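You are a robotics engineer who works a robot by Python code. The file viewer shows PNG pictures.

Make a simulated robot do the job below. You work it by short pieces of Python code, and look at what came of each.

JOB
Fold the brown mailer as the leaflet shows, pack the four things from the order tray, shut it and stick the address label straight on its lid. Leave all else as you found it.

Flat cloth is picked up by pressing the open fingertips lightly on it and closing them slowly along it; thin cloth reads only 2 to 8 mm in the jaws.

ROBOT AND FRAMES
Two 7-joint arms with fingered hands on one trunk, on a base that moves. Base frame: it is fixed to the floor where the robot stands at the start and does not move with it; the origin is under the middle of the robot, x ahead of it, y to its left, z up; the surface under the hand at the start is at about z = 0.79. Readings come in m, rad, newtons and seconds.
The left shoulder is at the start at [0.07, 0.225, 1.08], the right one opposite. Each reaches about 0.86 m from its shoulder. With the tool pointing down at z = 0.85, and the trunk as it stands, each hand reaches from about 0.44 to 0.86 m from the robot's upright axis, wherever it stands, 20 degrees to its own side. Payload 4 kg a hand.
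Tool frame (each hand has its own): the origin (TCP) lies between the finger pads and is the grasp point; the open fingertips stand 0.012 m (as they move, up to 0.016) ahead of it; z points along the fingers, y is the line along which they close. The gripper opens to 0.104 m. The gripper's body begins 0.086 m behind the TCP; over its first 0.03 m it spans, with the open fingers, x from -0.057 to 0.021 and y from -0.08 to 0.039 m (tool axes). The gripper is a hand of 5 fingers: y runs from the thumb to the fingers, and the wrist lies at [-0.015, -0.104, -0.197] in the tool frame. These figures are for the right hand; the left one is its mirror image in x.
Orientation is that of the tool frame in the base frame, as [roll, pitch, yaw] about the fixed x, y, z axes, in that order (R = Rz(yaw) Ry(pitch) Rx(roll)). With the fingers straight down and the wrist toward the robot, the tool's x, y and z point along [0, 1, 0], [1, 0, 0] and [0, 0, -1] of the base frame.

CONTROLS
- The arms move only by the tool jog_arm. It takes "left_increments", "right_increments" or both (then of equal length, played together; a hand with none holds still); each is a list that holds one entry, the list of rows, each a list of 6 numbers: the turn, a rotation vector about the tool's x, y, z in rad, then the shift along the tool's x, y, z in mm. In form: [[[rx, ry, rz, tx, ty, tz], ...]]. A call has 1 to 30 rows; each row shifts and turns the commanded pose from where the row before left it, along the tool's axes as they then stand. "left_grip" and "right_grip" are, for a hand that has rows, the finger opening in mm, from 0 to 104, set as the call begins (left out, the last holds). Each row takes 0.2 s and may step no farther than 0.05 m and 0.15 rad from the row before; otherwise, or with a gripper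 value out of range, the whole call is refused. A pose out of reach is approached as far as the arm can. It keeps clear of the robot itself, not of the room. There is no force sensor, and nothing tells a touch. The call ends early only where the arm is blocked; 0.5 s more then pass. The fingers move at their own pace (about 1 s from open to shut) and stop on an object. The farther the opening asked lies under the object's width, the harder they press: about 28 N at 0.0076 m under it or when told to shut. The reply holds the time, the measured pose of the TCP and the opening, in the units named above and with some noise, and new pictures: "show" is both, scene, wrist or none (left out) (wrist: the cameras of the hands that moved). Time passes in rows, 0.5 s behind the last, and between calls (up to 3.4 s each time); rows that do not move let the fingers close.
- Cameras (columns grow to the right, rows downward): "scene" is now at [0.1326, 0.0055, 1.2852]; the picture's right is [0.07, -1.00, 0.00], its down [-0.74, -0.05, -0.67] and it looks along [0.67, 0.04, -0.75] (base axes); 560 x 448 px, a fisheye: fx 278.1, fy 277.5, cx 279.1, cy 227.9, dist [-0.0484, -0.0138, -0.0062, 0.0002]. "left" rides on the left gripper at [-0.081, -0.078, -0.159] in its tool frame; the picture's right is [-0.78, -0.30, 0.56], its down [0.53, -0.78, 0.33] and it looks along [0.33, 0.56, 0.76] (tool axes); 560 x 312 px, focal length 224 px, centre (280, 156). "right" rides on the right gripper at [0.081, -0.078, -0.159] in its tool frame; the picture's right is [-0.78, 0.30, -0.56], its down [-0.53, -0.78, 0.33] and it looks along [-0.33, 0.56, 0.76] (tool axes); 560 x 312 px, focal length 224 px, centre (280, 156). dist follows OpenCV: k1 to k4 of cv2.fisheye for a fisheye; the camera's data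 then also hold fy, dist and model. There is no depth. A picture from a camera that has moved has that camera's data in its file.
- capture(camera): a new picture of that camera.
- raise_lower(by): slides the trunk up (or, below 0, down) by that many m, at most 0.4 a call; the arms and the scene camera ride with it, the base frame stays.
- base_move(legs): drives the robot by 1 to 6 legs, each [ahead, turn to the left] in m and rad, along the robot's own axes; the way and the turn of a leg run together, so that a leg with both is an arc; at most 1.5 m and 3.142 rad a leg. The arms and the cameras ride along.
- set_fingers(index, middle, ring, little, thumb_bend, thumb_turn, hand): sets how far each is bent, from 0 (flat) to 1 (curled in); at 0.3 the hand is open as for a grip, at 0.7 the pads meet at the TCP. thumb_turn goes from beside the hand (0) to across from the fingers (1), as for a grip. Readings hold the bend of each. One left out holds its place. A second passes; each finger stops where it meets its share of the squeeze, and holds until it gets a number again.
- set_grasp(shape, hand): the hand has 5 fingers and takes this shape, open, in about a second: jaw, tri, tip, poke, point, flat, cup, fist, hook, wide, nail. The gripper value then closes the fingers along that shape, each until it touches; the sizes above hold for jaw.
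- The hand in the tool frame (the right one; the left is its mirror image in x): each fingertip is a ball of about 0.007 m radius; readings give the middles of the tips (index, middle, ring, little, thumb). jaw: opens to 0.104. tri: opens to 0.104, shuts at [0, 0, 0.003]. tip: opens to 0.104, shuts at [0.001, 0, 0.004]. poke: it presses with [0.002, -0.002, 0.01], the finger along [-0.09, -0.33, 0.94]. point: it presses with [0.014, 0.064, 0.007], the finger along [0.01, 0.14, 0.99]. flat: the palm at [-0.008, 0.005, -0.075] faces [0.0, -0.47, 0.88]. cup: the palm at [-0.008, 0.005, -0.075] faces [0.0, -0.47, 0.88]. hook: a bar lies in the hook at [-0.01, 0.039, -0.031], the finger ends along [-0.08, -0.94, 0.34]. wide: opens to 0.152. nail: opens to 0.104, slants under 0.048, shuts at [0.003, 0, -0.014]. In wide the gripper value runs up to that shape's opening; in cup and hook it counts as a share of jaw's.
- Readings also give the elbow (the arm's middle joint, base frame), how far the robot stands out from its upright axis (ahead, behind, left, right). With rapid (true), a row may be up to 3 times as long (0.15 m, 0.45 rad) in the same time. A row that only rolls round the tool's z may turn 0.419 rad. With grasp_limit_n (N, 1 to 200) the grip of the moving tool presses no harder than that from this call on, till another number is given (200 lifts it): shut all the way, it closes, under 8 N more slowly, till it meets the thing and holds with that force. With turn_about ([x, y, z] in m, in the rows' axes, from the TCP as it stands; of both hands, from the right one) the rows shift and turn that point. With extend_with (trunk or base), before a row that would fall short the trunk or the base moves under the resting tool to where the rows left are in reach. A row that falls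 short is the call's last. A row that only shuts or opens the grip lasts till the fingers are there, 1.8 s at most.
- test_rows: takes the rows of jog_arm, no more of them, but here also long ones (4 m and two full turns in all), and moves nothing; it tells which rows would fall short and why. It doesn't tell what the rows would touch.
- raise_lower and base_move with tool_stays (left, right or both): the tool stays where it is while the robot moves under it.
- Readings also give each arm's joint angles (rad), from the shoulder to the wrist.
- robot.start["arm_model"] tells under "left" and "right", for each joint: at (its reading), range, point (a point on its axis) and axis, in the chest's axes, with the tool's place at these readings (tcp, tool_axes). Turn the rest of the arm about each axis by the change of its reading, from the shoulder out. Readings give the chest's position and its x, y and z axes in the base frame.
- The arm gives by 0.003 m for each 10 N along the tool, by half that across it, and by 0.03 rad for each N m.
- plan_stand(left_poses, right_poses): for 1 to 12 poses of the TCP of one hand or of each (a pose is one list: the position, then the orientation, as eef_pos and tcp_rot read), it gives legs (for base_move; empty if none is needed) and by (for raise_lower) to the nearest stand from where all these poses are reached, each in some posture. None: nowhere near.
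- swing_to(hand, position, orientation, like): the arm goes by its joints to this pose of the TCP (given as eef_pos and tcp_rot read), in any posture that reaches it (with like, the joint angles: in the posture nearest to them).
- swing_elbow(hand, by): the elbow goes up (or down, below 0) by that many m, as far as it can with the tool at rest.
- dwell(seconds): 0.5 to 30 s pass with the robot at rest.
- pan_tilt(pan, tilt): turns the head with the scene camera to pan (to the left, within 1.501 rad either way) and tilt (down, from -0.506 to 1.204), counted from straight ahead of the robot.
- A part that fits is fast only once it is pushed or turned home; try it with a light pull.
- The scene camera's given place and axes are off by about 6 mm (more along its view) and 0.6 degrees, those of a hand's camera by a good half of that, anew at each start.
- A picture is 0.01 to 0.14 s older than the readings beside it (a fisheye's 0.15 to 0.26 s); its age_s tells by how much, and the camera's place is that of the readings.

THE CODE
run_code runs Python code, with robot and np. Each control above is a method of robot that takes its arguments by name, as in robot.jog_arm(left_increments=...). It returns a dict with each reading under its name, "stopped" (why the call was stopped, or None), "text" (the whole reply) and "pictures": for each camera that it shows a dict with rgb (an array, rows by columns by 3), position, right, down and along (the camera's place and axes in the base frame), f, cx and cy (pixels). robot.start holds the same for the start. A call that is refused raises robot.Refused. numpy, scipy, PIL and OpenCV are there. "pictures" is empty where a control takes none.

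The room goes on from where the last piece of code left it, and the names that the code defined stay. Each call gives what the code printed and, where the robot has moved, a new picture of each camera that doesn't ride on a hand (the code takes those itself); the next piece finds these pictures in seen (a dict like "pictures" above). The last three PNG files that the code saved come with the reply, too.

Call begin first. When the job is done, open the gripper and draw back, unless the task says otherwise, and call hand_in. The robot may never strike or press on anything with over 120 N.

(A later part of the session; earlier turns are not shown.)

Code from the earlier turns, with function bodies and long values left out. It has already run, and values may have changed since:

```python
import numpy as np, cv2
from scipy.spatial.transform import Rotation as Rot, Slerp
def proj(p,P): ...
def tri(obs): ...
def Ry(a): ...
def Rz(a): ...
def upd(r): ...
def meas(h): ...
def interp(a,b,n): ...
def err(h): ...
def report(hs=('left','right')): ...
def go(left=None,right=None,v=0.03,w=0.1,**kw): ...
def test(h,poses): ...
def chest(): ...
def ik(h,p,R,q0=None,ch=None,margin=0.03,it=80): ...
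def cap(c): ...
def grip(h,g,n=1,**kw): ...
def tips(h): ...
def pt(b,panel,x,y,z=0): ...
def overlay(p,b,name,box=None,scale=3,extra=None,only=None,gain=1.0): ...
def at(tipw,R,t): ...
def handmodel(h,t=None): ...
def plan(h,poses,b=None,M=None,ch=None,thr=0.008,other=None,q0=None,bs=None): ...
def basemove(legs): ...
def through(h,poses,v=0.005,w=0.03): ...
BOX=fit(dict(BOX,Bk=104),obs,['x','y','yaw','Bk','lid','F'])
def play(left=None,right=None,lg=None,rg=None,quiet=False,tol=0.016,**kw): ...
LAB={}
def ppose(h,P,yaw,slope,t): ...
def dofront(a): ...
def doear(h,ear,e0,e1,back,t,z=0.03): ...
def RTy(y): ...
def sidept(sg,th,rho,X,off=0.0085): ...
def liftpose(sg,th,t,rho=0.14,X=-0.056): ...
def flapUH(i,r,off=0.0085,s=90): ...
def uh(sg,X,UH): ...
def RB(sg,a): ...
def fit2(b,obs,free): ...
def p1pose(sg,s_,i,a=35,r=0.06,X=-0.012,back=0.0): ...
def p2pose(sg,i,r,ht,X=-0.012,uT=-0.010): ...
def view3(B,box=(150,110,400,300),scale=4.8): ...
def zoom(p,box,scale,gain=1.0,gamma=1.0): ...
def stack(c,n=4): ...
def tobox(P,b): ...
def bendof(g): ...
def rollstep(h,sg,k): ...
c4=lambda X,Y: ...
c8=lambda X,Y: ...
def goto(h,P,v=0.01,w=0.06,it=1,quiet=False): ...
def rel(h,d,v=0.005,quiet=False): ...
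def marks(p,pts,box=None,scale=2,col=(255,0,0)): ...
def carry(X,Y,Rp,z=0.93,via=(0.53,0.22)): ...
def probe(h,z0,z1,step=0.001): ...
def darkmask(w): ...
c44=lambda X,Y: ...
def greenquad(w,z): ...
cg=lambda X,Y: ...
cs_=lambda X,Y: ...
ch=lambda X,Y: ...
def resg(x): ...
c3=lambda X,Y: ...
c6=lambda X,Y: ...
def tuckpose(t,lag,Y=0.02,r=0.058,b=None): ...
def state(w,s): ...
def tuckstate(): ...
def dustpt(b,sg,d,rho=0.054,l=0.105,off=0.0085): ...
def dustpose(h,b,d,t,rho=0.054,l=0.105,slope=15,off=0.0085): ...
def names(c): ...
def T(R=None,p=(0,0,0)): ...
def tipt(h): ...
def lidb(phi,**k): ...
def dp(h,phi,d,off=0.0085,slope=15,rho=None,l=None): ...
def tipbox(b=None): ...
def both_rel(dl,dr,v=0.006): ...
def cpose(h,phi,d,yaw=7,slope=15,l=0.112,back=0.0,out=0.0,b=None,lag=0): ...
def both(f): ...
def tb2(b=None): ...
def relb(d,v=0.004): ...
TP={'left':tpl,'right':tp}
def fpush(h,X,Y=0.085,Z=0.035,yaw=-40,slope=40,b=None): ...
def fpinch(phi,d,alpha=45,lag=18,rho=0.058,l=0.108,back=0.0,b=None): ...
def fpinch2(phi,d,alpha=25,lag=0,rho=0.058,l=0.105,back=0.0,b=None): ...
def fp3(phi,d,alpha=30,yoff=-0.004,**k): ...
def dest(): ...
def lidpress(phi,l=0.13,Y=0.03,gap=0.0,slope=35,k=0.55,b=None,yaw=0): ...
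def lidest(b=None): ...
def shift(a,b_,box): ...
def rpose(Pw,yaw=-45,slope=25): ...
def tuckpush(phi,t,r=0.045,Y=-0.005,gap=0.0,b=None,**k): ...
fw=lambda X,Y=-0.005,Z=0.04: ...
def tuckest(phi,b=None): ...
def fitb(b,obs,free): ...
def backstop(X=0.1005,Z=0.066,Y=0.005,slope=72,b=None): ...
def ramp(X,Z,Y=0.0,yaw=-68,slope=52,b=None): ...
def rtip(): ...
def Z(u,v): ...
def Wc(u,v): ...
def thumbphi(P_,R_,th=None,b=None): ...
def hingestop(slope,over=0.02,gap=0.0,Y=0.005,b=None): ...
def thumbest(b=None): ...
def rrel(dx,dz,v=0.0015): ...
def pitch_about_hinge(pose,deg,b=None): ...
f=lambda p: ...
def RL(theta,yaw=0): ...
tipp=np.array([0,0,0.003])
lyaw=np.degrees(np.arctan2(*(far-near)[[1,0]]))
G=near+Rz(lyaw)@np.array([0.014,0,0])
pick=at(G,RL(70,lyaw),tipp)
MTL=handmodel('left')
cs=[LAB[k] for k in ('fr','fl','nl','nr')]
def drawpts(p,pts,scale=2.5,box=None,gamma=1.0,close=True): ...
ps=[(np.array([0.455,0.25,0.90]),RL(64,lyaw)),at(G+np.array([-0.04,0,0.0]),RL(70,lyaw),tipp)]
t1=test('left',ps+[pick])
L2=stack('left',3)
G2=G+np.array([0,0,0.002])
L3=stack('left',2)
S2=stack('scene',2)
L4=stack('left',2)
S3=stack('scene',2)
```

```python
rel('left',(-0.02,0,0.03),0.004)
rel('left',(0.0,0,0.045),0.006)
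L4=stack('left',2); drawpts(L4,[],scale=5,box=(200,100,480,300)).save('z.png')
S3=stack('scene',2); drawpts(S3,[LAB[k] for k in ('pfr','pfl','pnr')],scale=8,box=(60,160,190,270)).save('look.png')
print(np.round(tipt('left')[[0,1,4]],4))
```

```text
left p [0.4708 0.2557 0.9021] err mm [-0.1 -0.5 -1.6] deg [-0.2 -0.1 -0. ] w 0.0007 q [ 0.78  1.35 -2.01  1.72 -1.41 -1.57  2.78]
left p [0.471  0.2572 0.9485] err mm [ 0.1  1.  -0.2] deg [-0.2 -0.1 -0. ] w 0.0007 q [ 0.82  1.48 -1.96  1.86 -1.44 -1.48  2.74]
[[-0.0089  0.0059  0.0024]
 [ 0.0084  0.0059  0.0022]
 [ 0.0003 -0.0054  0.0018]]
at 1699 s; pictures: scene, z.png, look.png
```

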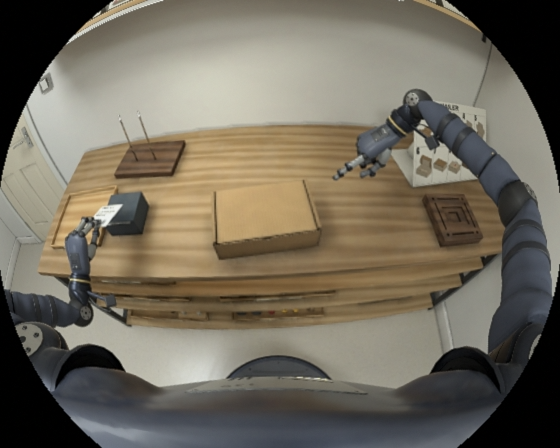

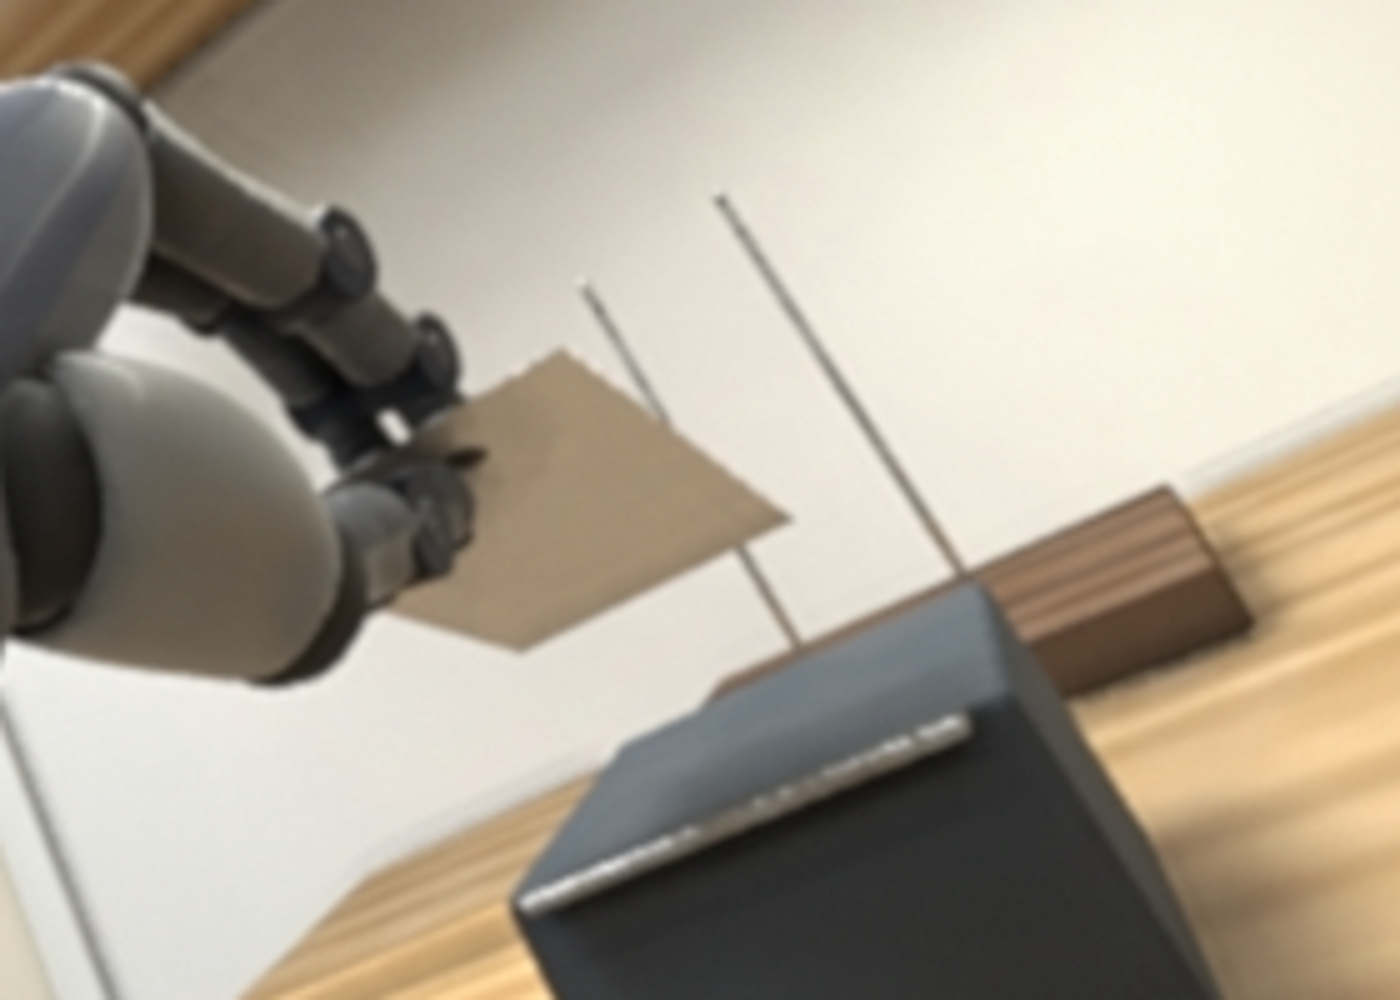

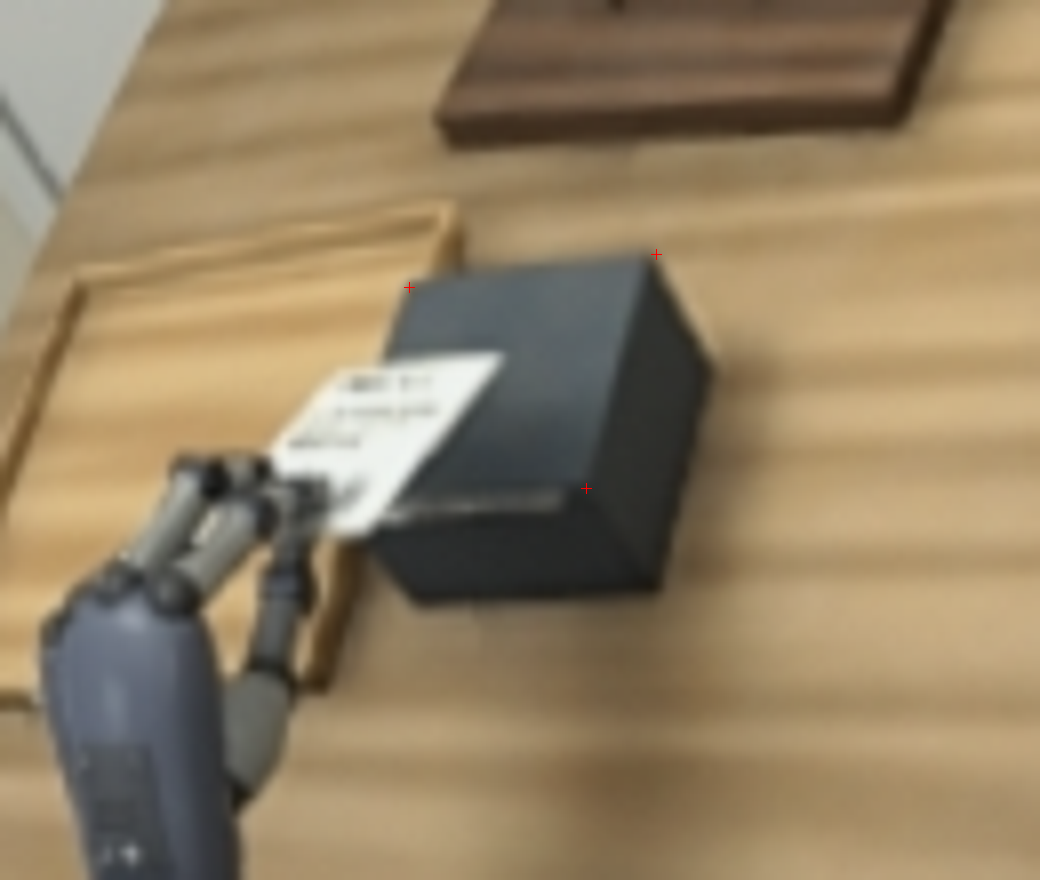

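```python
import inspect
print(BOX)
print(report() )
```

```text
{'x': 0.5445, 'y': -0.168, 'z': 0.7915, 'yaw': 6.0, 'roll': 0, 'pitch': 0, 'F': 87.24667628087106, 'Bk': 89, 'lid': 93, 'tuck': 93, 'eFL': 93, 'eFR': 90, 'eBL': 92, 'eBR': 90, 'dL': 90, 'dR': 91, 'sL': 90, 'sR': 90, 'iL': 180, 'iR': 180}
left p [0.471  0.2572 0.9485] err mm [ 0.1  1.  -0.2] deg [-0.2 -0.1 -0. ] w 0.0007 q [ 0.82  1.48 -1.96  1.86 -1.44 -1.48  2.74]
right p [ 0.586  -0.4355  0.9496] err mm [1.8 0.4 3. ] deg [-0.2 -0.3  0.1] w 0.0508 q [ 1.35  0.69 -1.38  1.15  1.9  -1.41 -1.33]
None
at 1699 s; pictures: none, as the robot has not moved
```

```python
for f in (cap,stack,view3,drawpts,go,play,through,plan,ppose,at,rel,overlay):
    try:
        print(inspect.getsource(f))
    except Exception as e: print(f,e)
S=stack('scene',4); L=stack('left',4); Rr=stack('right',3)
from PIL import Image
Image.fromarray(S['rgb']).resize((1400,1120),Image.LANCZOS).save('s.png')
Image.fromarray(L['rgb']).resize((1400,780),Image.LANCZOS).save('l.png')
Image.fromarray(Rr['rgb']).resize((1400,780),Image.LANCZOS).save('r.png')
```

```text
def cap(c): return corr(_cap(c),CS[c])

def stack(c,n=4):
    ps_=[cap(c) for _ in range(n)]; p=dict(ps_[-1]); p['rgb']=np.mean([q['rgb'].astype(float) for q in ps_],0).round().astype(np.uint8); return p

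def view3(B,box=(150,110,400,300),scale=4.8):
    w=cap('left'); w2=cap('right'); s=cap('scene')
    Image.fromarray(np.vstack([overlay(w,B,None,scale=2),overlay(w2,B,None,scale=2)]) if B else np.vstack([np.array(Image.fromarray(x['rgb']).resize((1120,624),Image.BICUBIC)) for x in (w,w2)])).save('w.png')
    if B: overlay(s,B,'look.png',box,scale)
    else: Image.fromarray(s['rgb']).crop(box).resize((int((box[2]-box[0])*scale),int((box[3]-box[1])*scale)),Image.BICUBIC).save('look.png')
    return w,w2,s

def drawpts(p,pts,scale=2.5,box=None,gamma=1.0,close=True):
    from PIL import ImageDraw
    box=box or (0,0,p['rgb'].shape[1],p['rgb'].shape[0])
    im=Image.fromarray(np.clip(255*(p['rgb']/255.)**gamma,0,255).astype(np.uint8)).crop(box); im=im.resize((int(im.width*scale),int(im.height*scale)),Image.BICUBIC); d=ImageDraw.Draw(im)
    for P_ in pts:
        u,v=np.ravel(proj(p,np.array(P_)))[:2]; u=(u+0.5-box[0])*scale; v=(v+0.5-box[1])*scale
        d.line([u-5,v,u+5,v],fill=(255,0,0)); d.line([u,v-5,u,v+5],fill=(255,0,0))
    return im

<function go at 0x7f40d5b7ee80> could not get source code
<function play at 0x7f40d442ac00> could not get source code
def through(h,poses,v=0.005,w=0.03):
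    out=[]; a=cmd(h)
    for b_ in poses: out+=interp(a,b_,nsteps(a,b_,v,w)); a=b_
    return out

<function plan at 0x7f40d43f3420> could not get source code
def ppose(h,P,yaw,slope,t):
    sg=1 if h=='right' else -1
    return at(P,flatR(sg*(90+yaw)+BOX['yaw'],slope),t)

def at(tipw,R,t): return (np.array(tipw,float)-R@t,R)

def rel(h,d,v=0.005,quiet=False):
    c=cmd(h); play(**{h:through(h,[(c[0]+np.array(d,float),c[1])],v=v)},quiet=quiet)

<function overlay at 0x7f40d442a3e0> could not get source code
at 1699 s; pictures: s.png, l.png, r.png
```

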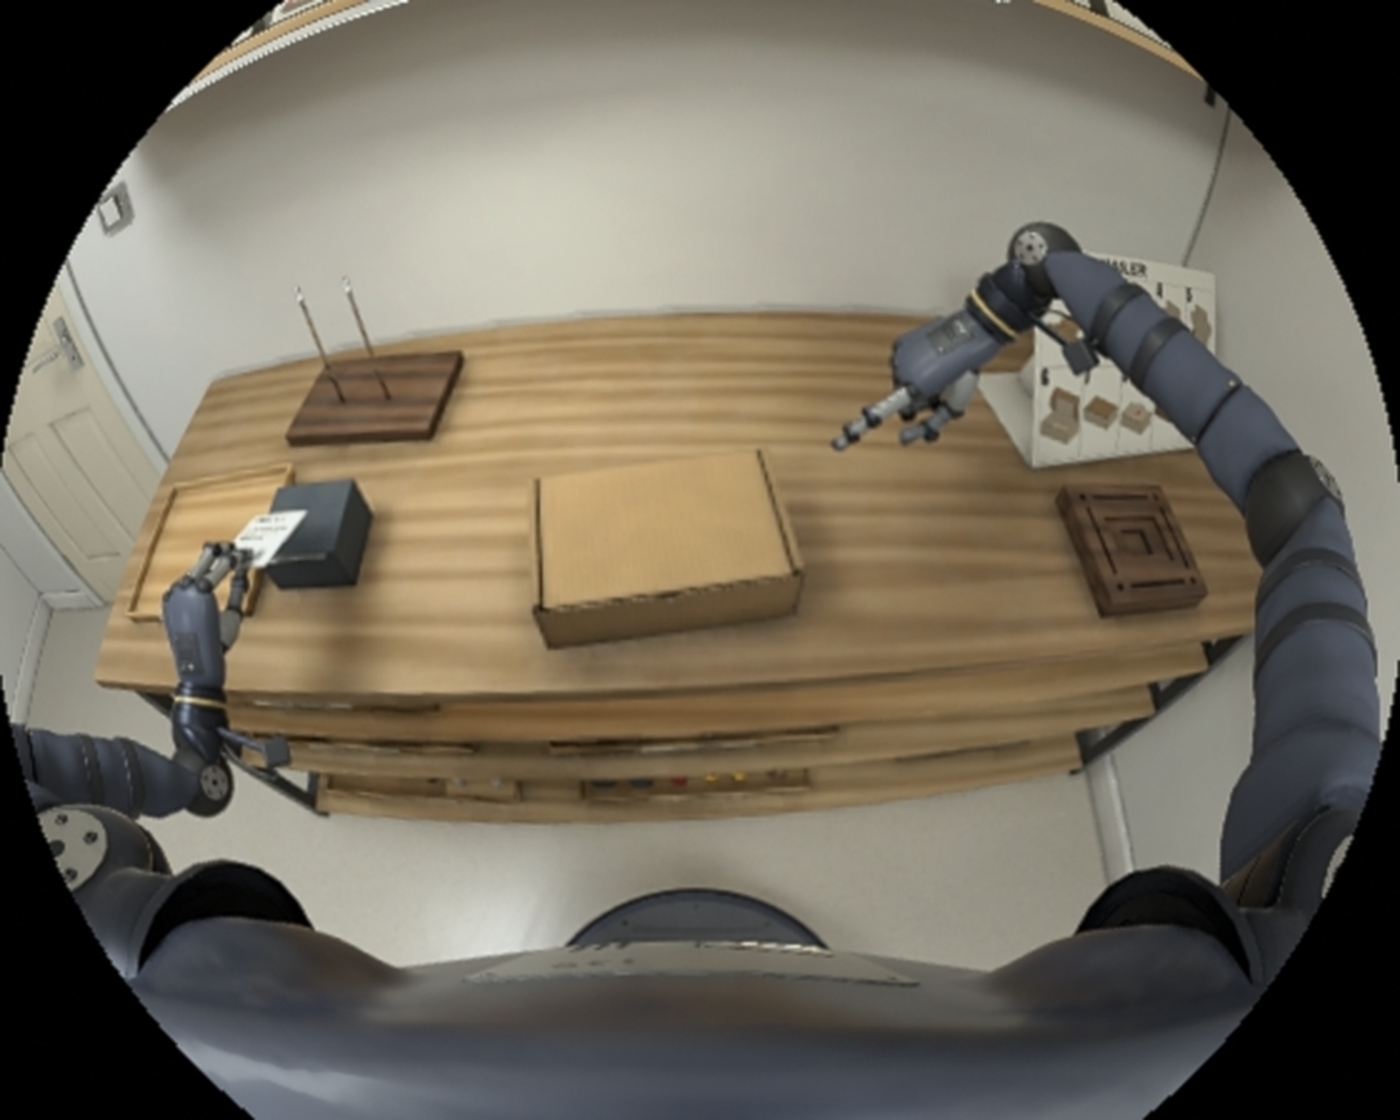

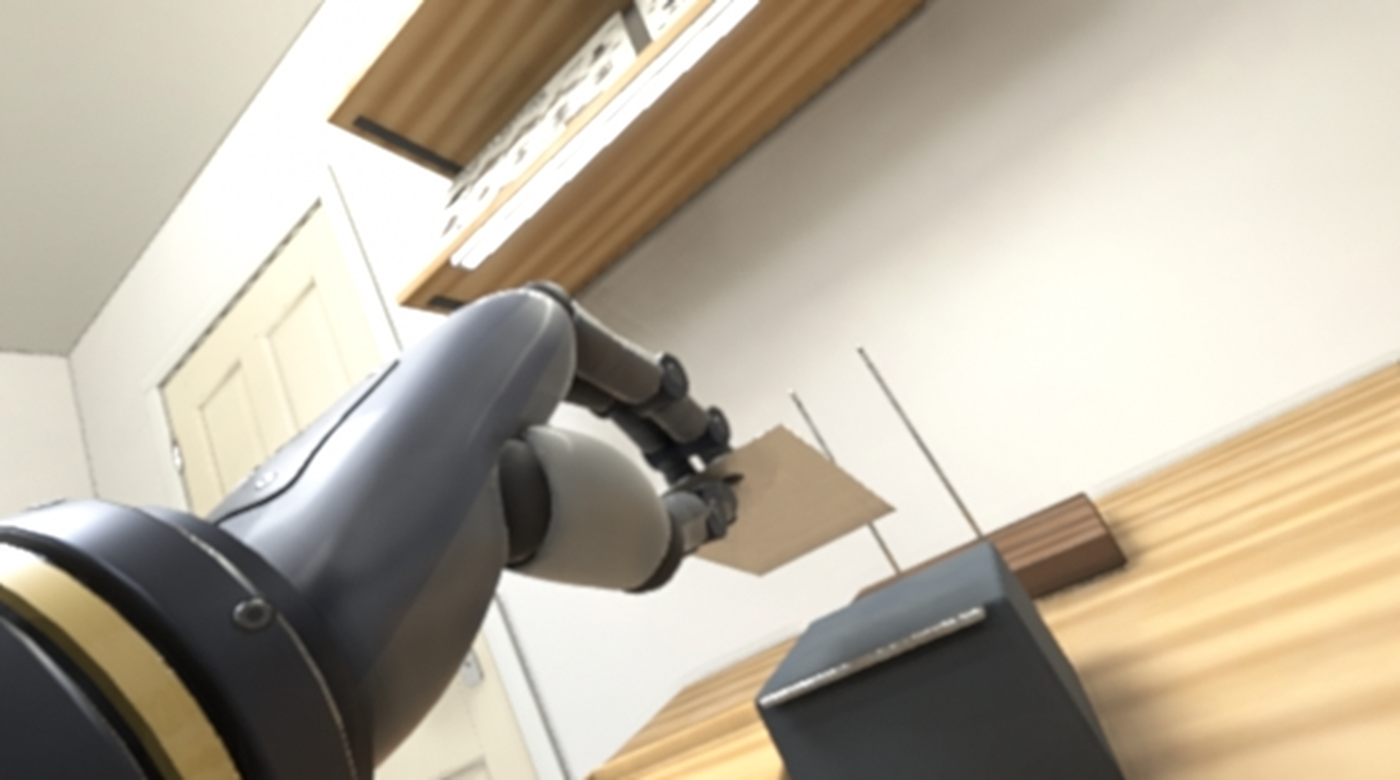

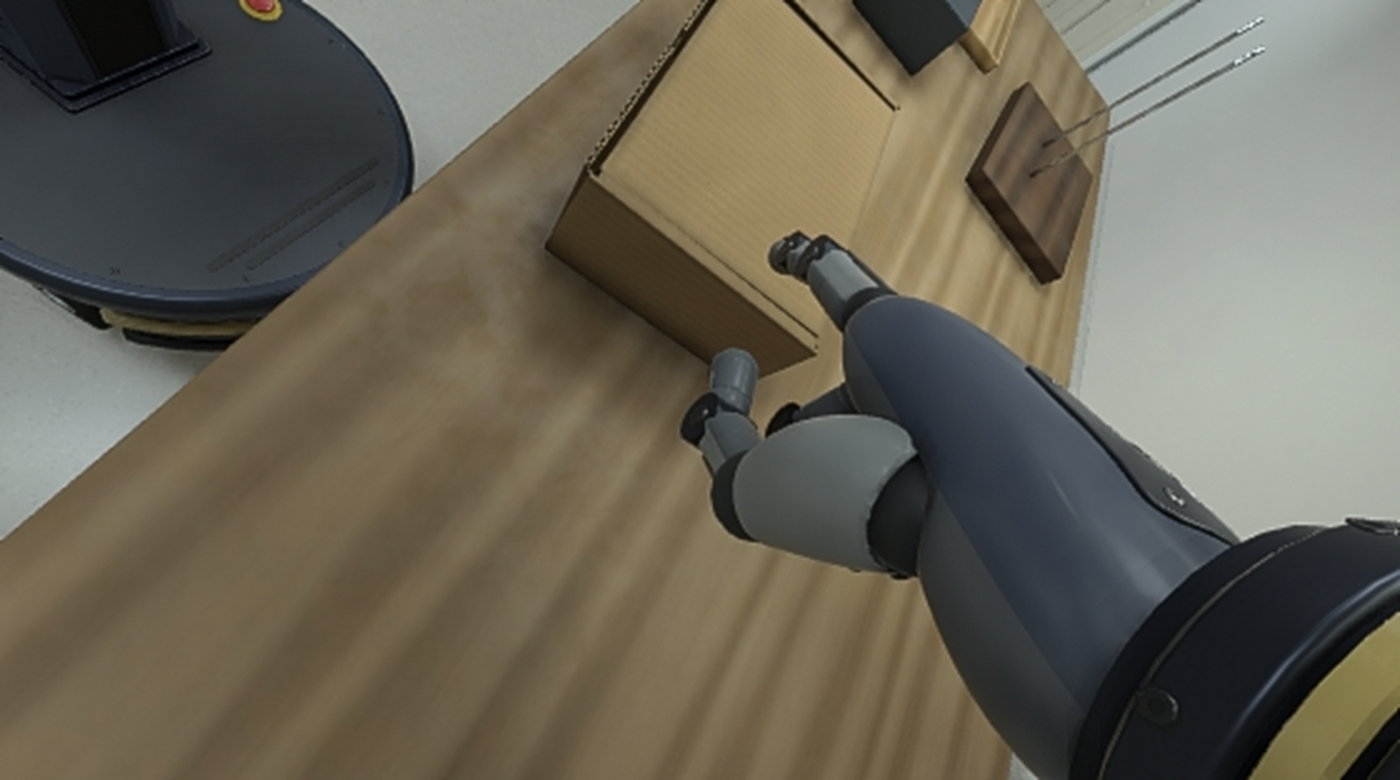

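```python
drawpts(S,[],12,(80,190,140,250)).save('s.png')
drawpts(L,[],8,(250,150,380,250)).save('l.png')
print(tipt('left'))
print(LAB)
```

```text
Traceback (most recent call last):
  File "code243", line 3, in <module>
    print(tipt('left'))
          ~~~~^^^^^^^^
  File "code175", line 7, in tipt
    P_,R_=meas(h); return (tips(h)-P_)@R_
          ~~~~^^^
KeyError: 'last'
at 1699 s; pictures: s.png, l.png
```

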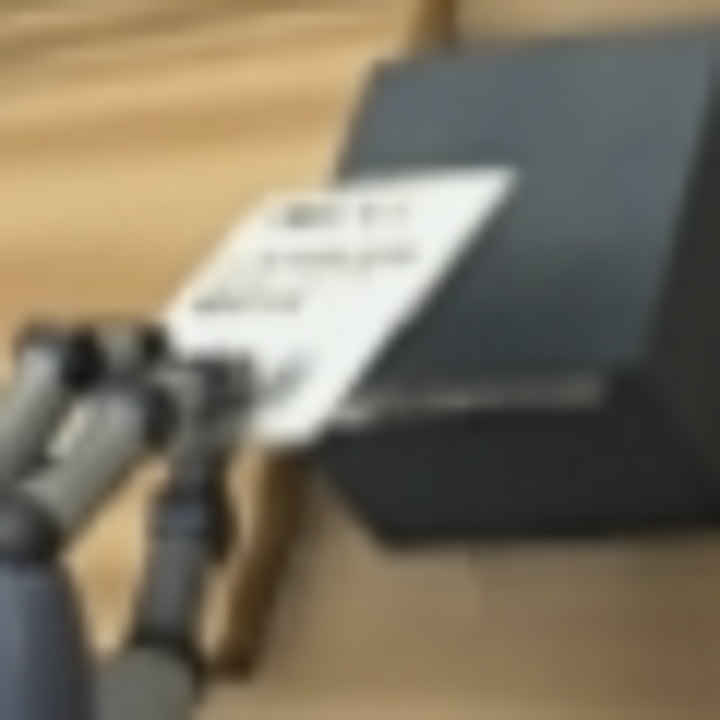

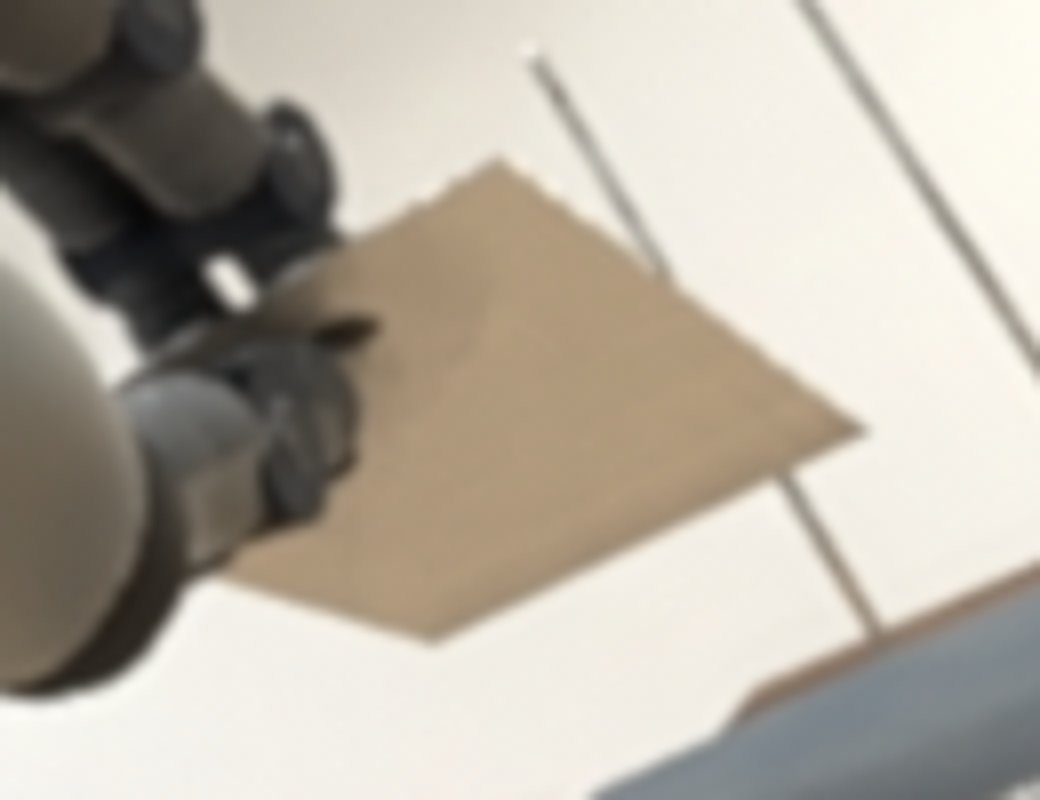

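```python
import types,dis
def names(co):
    s=set(co.co_names)
    for c in co.co_consts:
        if isinstance(c,types.CodeType): s|=names(c)
    return s
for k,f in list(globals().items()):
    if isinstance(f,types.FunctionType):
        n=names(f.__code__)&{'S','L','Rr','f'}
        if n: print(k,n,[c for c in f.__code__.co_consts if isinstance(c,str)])
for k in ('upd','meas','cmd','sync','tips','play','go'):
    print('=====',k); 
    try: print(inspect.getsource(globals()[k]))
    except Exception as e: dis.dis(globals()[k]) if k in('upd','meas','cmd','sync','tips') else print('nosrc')
```

```text
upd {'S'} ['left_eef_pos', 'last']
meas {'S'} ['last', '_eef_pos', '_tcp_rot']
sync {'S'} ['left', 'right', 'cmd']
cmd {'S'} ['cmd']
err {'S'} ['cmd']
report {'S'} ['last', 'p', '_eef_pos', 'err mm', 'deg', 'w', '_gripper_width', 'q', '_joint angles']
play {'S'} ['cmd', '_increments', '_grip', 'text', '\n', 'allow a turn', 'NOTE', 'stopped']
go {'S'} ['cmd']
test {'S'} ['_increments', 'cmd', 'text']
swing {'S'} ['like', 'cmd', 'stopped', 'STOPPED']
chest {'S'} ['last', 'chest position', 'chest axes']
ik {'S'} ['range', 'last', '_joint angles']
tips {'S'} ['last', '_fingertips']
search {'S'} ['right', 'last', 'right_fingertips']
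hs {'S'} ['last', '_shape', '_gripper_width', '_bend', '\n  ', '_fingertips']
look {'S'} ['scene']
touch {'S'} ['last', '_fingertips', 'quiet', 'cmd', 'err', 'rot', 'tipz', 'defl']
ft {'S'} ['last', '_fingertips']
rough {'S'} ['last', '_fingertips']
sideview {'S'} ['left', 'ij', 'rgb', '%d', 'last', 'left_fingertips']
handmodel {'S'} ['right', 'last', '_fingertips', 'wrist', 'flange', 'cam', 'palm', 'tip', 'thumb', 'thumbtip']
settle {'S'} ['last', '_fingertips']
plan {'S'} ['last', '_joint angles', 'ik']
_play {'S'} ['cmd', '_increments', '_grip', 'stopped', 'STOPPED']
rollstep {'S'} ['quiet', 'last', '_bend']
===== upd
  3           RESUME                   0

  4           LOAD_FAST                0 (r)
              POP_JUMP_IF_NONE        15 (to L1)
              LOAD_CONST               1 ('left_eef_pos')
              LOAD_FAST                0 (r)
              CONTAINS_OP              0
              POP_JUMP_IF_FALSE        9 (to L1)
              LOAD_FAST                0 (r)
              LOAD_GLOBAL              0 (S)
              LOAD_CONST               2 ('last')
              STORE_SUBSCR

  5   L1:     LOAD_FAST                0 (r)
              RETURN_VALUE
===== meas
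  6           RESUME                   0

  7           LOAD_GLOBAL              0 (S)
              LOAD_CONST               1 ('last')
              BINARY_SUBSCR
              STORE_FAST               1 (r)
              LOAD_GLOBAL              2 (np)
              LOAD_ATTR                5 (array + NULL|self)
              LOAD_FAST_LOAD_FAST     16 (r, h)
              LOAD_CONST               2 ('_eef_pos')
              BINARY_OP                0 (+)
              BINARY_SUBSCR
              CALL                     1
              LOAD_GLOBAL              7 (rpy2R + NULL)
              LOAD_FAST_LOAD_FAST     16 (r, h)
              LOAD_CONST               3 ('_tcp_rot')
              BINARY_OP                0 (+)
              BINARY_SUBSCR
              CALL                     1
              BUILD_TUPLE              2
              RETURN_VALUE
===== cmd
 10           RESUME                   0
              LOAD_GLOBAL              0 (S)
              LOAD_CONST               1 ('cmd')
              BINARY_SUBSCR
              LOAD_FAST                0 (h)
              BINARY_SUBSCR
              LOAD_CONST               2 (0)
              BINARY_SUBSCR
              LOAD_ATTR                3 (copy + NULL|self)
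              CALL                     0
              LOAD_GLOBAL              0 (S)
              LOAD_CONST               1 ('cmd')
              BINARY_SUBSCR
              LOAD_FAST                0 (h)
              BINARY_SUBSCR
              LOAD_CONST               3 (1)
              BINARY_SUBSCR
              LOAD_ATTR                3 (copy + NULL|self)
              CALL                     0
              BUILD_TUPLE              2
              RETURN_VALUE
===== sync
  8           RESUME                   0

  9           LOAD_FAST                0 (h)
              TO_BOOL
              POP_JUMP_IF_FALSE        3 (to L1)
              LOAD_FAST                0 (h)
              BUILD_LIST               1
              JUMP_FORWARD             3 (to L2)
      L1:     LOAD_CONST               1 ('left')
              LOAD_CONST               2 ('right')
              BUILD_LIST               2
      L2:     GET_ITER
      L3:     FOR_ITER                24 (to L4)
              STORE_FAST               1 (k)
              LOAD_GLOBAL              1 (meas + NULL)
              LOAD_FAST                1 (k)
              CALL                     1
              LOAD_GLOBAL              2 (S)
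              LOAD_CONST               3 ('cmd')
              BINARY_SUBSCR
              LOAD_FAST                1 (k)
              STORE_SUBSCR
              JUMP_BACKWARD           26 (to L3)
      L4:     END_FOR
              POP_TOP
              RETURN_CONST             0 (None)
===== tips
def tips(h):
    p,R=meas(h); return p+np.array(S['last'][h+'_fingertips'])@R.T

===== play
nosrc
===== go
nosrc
at 1699 s; pictures: none, as the robot has not moved
```

```python
SP5=dict(S); LP5=L; RP5=Rr
S={'cmd':{}}
r=upd(robot.dwell(seconds=0.5))
pr=ppose('right',pt(BOX,'base',0,-0.17,0.17),0,35,TP['right'])
print('right cmd',pr[0],'meas',meas('right')[0])
print('left meas',meas('left')[0], lyaw)
S['cmd']['right']=(pr[0].copy(),pr[1].copy())
S['cmd']['left']=(np.array([0.4709,0.2562,0.9487]),RL(70,lyaw))
report()
dis.dis(err)
print(tipt('left'))
print(LAB)
```

```text
right cmd [ 0.5842 -0.4359  0.9466] meas [ 0.586  -0.4355  0.9496]
left meas [0.471  0.2571 0.9482] 0.6143764120433994
left p [0.471  0.2571 0.9482] err mm [ 0.1  0.9 -0.5] deg [-0.2 -0.1 -0. ] w 0.0011 q [ 0.82  1.48 -1.96  1.86 -1.44 -1.48  2.74]
right p [ 0.586  -0.4355  0.9496] err mm [1.8 0.4 3. ] deg [-0.2 -0.3  0.1] w 0.0508 q [ 1.35  0.69 -1.38  1.15  1.9  -1.41 -1.33]
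 22           RESUME                   0

 23           LOAD_GLOBAL              1 (meas + NULL)
              LOAD_FAST                0 (h)
              CALL                     1
              UNPACK_SEQUENCE          2
              STORE_FAST_STORE_FAST   18 (p, R)
              LOAD_GLOBAL              2 (S)
              LOAD_CONST               1 ('cmd')
              BINARY_SUBSCR
              LOAD_FAST                0 (h)
              BINARY_SUBSCR
              UNPACK_SEQUENCE          2
              STORE_FAST_STORE_FAST   52 (q, Q)

 24           LOAD_FAST_LOAD_FAST     19 (p, q)
              BINARY_OP               10 (-)
              LOAD_CONST               2 (1000)
              BINARY_OP                5 (*)
              LOAD_GLOBAL              4 (np)
              LOAD_ATTR                7 (degrees + NULL|self)
              LOAD_GLOBAL              8 (Rot)
              LOAD_ATTR               11 (from_matrix + NULL|self)
              LOAD_FAST_LOAD_FAST     36 (R, Q)
              LOAD_ATTR               12 (T)
              BINARY_OP                4 (@)
              CALL                     1
              LOAD_ATTR               15 (as_rotvec + NULL|self)
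              CALL                     0
              CALL                     1
              BUILD_TUPLE              2
              RETURN_VALUE
[[-0.0089  0.0059  0.0024]
 [ 0.0084  0.0059  0.0022]
 [ 0.0249 -0.0054 -0.0662]
 [ 0.037  -0.0063 -0.0696]
 [ 0.0003 -0.0054  0.0018]]
{'fr': array([0.6212, 0.2183, 0.8634]), 'fl': array([0.62  , 0.2964, 0.8628]), 'nl': array([0.5044, 0.2949, 0.8625]), 'nr': array([0.5049, 0.2174, 0.8629]), 'pfr': array([0.6482, 0.1976, 0.8586]), 'pfl': array([0.6461, 0.3168, 0.8579]), 'pnr': array([0.5405, 0.1971, 0.8599]), 'trayNR': array([0.5013, 0.3553, 0.7996]), 'trayFR': array([0.7391, 0.3592, 0.8031])}
at 1700 s; pictures: scene
```

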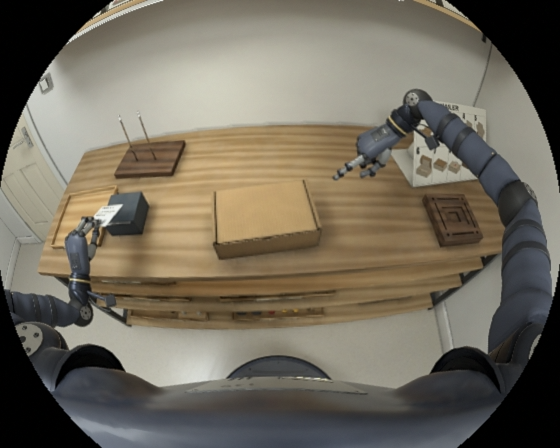

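```python
from scipy.optimize import least_squares
def uvc(box,sc,u,v): return (box[0]+u/sc-0.5, box[1]+v/sc-0.5)
LL,LW=0.116,0.078
# label frame: a (long, toward far end), b (to the left), n up
CORN={'fr':(LL/2,-LW/2),'fl':(LL/2,LW/2),'nl':(-LL/2,LW/2),'nr':(-LL/2,-LW/2)}
A0=np.array([[0,1,0],[0,0,1],[1,0,0.]])  # columns: a=tool z, b=tool x, n=tool y
print(RL(90,0)@A0)
def labpts(x,pose):
    Rm=A0@Rot.from_rotvec(x[3:6]).as_matrix()
    return {k:pose[0]+pose[1]@(x[:3]+Rm@np.array([c[0],c[1],0])) for k,c in CORN.items()}
def fitlab(obs,x0=None,wp=300):
    x0=np.array([0,0,0.045,0,0,0.]) if x0 is None else x0
    def res(x):
        o=[]
        for (pic,pose,k,u,v) in obs:
            o+=list(np.ravel(proj(pic,labpts(x,pose)[k]))[:2]-np.array([u,v]))
        Rm=A0@Rot.from_rotvec(x[3:6]).as_matrix()
        o.append(wp*np.dot(np.array([0,0.0003,0.002])-x[:3],Rm[:,2]))
        return np.array(o)
    s=least_squares(res,x0); return s.x,s.fun
ps=meas('left')
bl=(250,150,380,250); bs_=(80,190,140,250)
obs=[(LP5,ps,'nr',*uvc(bl,8,498,155)),(LP5,ps,'fr',*uvc(bl,8,873,432)),(LP5,ps,'fl',*uvc(bl,8,432,646)),
     (SP5,ps,'fr',*uvc(bs_,12,520,168)),(SP5,ps,'fl',*uvc(bs_,12,262,196)),(SP5,ps,'nr',*uvc(bs_,12,312,443))]
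for o in (obs,obs[:3]):
    x,fn=fitlab(o); print(x[:3].round(4),np.degrees(x[3:]).round(1),fn.round(2)); print({k:v.round(4) for k,v in labpts(x,ps).items()})
XL,_=fitlab(obs)
for a,b in ((0,5),(1,3),(2,4)):
    print(obs[a][2],tri([(obs[a][0],obs[a][3],obs[a][4]),(obs[b][0],obs[b][3],obs[b][4])]))
```

```text
[[ 1.  0.  0.]
 [ 0.  1.  0.]
 [-0.  0.  1.]]
[ 0.0013 -0.0027  0.0462] [ 1.3  3.7 -0. ] [ 0.45  0.01  0.57 -0.18 -0.07  0.24 -0.93 -0.   -0.54 -0.42 -1.6  -0.07  0.06]
{'fr': array([0.5667, 0.2203, 0.9061]), 'fl': array([0.5666, 0.2982, 0.9074]), 'nl': array([0.4603, 0.2973, 0.9538]), 'nr': array([0.4604, 0.2193, 0.9524])}
[ 0.002  -0.0019  0.0476] [ 1.3  3.9 -0.1] [ 0.01  0.06  0.15 -0.11 -0.15  0.09 -0.24]
{'fr': array([0.5682, 0.221 , 0.9061]), 'fl': array([0.5682, 0.299 , 0.9075]), 'nl': array([0.462 , 0.2981, 0.9542]), 'nr': array([0.462 , 0.2201, 0.9528])}
nr (array([0.4608, 0.2176, 0.9514]), [0.0023527441083259957, 0.0023527441083259384])
fr (array([0.5678, 0.2197, 0.9052]), [0.0016717173358971088, 0.0016717173358972417])
fl (array([0.5649, 0.2964, 0.9074]), [0.0008361410072078787, 0.0008361410072079361])
at 1700 s; pictures: none, as the robot has not moved
```

```python
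XL=np.array([0.0016,-0.0023,0.0469,*np.radians([1.3,3.8,0.0])])
RLAB=A0@Rot.from_rotvec(XL[3:6]).as_matrix()
def lidz(X): return pt(BOX,'lid',0.083-X,0,-0.0015)[2]
def labpose(Xfar,Y,dz,tilt,yaw=None):
    # tool pose that puts the middle of the label's far edge at box (Xfar,Y), dz above lid, label tilted 'tilt' deg down toward far end
    yaw=BOX['yaw'] if yaw is None else yaw
    Rw=Rz(yaw)@Ry(tilt); Rt=Rw@RLAB.T
    Pf=pt(BOX,'base',Xfar,Y,0); Pf[2]=lidz(Xfar)+dz
    return (Pf-Rt@(XL[:3]+RLAB@np.array([LL/2,0,0])),Rt)
print([ (X,round(lidz(X),4)) for X in (-0.075,0,0.058,0.083)], pt(BOX,'lid',0.025,0,-0.0015),pt(BOX,'base',0.058,0,0.085))
for tl in (20,24,30):
    ps_=[(np.array([0.471,0.257,0.98]),RL(70,lyaw)),labpose(0.058,-0.019,0.05,tl),labpose(0.058,-0.019,0.0,tl)]
    print(tl,ps_[-1][0].round(4),test('left',ps_))
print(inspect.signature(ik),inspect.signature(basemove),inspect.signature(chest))
print(chest())
print(MTL)
```

```text
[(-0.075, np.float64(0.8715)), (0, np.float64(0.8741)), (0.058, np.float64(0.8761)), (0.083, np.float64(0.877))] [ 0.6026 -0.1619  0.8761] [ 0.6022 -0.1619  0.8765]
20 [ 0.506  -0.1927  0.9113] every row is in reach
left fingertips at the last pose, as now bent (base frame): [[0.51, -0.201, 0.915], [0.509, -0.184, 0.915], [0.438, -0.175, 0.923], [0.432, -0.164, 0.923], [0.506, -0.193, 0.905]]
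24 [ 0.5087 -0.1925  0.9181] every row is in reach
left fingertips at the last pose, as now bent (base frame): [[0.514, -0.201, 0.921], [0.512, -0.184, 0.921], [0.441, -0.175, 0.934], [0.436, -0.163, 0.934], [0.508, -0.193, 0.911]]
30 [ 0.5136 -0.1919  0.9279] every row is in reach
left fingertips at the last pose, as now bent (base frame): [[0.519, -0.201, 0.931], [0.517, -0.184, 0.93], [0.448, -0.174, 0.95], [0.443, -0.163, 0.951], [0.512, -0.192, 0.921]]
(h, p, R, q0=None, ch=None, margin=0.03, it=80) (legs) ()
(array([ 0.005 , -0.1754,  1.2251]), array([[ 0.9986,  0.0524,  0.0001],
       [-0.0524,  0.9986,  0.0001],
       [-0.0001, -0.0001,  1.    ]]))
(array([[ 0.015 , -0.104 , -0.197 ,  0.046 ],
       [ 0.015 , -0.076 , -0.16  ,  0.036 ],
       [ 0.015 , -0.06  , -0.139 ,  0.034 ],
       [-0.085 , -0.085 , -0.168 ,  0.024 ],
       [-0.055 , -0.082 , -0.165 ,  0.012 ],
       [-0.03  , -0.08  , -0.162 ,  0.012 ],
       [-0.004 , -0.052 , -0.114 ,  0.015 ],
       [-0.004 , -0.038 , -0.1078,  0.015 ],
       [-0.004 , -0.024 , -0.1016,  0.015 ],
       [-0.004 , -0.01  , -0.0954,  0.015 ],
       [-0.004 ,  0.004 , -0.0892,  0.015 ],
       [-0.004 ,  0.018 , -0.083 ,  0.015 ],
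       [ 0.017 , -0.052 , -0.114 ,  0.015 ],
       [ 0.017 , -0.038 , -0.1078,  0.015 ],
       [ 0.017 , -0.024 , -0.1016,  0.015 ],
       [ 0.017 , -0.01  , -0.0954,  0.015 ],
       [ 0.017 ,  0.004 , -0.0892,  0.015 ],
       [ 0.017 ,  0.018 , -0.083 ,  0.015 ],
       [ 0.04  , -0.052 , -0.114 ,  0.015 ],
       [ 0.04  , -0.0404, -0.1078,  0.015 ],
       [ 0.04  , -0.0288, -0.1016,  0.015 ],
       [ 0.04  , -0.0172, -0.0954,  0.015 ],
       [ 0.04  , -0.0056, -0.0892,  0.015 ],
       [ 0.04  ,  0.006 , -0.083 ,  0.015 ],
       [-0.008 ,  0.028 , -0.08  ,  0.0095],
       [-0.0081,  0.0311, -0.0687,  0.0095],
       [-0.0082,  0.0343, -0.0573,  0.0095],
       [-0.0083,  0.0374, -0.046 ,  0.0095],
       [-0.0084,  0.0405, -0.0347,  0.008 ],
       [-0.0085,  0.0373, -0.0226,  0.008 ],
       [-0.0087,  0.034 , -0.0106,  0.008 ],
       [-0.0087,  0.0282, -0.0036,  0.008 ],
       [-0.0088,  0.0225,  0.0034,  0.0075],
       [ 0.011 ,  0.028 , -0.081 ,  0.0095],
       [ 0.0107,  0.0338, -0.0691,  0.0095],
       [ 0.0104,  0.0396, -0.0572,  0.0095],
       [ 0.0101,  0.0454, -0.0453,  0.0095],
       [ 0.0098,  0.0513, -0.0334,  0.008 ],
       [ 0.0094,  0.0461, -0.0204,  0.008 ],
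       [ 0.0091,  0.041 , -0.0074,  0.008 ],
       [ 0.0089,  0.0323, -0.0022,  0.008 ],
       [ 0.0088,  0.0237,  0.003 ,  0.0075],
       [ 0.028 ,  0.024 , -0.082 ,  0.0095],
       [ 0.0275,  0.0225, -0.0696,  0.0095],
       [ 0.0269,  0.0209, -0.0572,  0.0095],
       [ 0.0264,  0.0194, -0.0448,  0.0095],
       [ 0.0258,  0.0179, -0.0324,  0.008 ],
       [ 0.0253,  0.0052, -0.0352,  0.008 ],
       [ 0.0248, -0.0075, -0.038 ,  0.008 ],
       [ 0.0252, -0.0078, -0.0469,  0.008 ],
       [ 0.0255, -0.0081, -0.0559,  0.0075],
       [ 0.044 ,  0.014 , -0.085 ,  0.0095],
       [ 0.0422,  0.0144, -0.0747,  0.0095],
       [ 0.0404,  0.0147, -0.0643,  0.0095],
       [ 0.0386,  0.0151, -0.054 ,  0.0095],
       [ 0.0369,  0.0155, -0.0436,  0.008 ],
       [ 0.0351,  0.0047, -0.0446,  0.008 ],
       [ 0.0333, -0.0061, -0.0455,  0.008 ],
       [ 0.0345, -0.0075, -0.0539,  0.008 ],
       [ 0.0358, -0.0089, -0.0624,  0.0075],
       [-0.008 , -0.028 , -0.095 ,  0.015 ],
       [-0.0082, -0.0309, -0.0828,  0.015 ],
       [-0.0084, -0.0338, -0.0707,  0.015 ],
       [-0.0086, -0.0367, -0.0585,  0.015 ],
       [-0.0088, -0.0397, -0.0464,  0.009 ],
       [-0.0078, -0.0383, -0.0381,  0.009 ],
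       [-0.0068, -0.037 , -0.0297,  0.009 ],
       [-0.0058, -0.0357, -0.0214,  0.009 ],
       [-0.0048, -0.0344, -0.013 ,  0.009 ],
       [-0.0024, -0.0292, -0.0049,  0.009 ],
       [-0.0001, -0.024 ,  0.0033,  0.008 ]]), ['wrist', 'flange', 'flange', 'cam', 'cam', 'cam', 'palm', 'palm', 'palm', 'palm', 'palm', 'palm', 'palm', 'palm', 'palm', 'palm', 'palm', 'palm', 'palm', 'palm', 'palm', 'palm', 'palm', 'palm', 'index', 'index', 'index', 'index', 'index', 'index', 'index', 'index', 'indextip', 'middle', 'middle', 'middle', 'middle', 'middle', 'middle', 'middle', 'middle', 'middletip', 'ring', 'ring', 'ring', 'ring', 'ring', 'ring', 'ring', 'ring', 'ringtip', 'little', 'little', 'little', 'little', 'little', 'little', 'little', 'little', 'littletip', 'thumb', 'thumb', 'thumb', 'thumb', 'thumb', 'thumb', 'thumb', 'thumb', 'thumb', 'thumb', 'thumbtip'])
at 1700 s; pictures: scene
```

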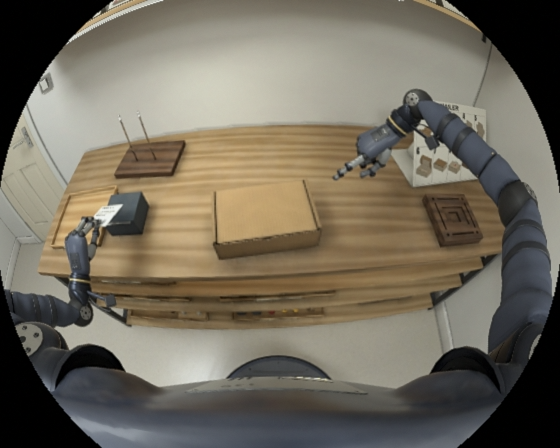

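```python
ML=handmodel('left')
P1=(np.array([0.465,0.257,0.985]),RL(70,lyaw))
P2=labpose(0.058,-0.019,0.05,24)
P3=labpose(0.058,-0.019,0.0,24)
P4=labpose(0.058,-0.019,0.0,20)
print(plan('left',[P1]+interp(P1,P2,5)+[P3,P4],b=BOX,M=ML))
for P_ in (P3,P4):
    W_=P_[0]+ML[0][:,:3]@P_[1].T
    for w_,m_,n_ in zip(W_,ML[0],ML[1]):
        if n_.startswith('thumb'): print(n_,np.round(tobox(w_,BOX),4),m_[3])
```

```text
0 [0.465 0.257 0.985] ik 0.0 [ 0.87  1.59 -1.94  1.98 -1.44 -1.4   2.72] []
1 [0.474 0.167 0.982] ik 0.0 [ 0.86  1.42 -1.94  2.13 -1.33 -1.5   2.41] []
2 [0.482 0.077 0.978] ik 0.0 [ 0.85  1.15 -1.91  2.19 -1.24 -1.64  2.12] []
3 [ 0.491 -0.013  0.975] ik 0.0 [ 0.83  0.85 -1.86  2.15 -1.17 -1.77  1.89] []
4 [ 0.5   -0.103  0.971] ik 0.0 [ 0.82  0.55 -1.8   2.02 -1.12 -1.84  1.73] []
5 [ 0.509 -0.192  0.968] ik 0.0 [ 0.8   0.26 -1.75  1.8  -1.08 -1.87  1.66] []
6 [ 0.509 -0.192  0.918] ik 0.0 [ 0.74  0.24 -1.78  1.65 -1.11 -1.85  1.78] []
7 [ 0.506 -0.193  0.911] ik 0.0 [ 0.72  0.22 -1.81  1.57 -1.17 -1.87  1.83] []
[ 0.7236  0.2169 -1.8092  1.5708 -1.1723 -1.8742  1.8279]
thumb [-0.1369 -0.0293  0.1333] 0.015
thumb [-0.1253 -0.0293  0.1286] 0.015
thumb [-0.1137 -0.0293  0.124 ] 0.015
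thumb [-0.1021 -0.0294  0.1193] 0.015
thumb [-0.0905 -0.0294  0.1147] 0.009
thumb [-0.0821 -0.0283  0.1145] 0.009
thumb [-0.0737 -0.0273  0.1144] 0.009
thumb [-0.0652 -0.0262  0.1142] 0.009
thumb [-0.0568 -0.0251  0.1141] 0.009
thumb [-0.0476 -0.0228  0.1175] 0.009
thumbtip [-0.0384 -0.0204  0.1209] 0.008
thumb [-0.1399 -0.0293  0.1196] 0.015
thumb [-0.128  -0.0293  0.1157] 0.015
thumb [-0.1161 -0.0293  0.1119] 0.015
thumb [-0.1042 -0.0294  0.1081] 0.015
thumb [-0.0923 -0.0294  0.1042] 0.009
thumb [-0.0839 -0.0283  0.1047] 0.009
thumb [-0.0754 -0.0273  0.1051] 0.009
thumb [-0.067  -0.0262  0.1056] 0.009
thumb [-0.0586 -0.0251  0.106 ] 0.009
thumb [-0.0496 -0.0228  0.1101] 0.009
thumbtip [-0.0407 -0.0204  0.1141] 0.008
at 1700 s; pictures: none, as the robot has not moved
```

```python
P2=labpose(0.058,-0.019,0.05,20)
ps_=through('left',[P1],v=0.01)
play(left=ps_,quiet=True)
play(left=through('left',[P2],v=0.018,w=0.03))
SP=stack('scene',4); LP=stack('left',3); RP=stack('right',3)
ps=meas('left'); lp=labpts(XL,ps)
print({k:np.round(tobox(v,BOX),4) for k,v in lp.items()})
drawpts(SP,list(lp.values()),7,(195,160,345,300)).save('s.png')
drawpts(LP,list(lp.values()),2.5).save('l.png')
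drawpts(RP,list(lp.values()),2.5).save('r.png')
```

```text
left p [ 0.5051 -0.191   0.9595] err mm [-0.9  1.7 -1.8] deg [ 0.4 -0.3  0. ] w 0.0002 q [ 0.62  0.28 -1.59  1.74 -1.32 -1.72  1.64]
{'fr': array([ 0.0575, -0.0559,  0.1332]), 'fl': array([0.0575, 0.0221, 0.1338]), 'nl': array([-0.0518,  0.0218,  0.1727]), 'nr': array([-0.0517, -0.0562,  0.1722])}
at 1707 s; pictures: scene, s.png, l.png, r.png
```

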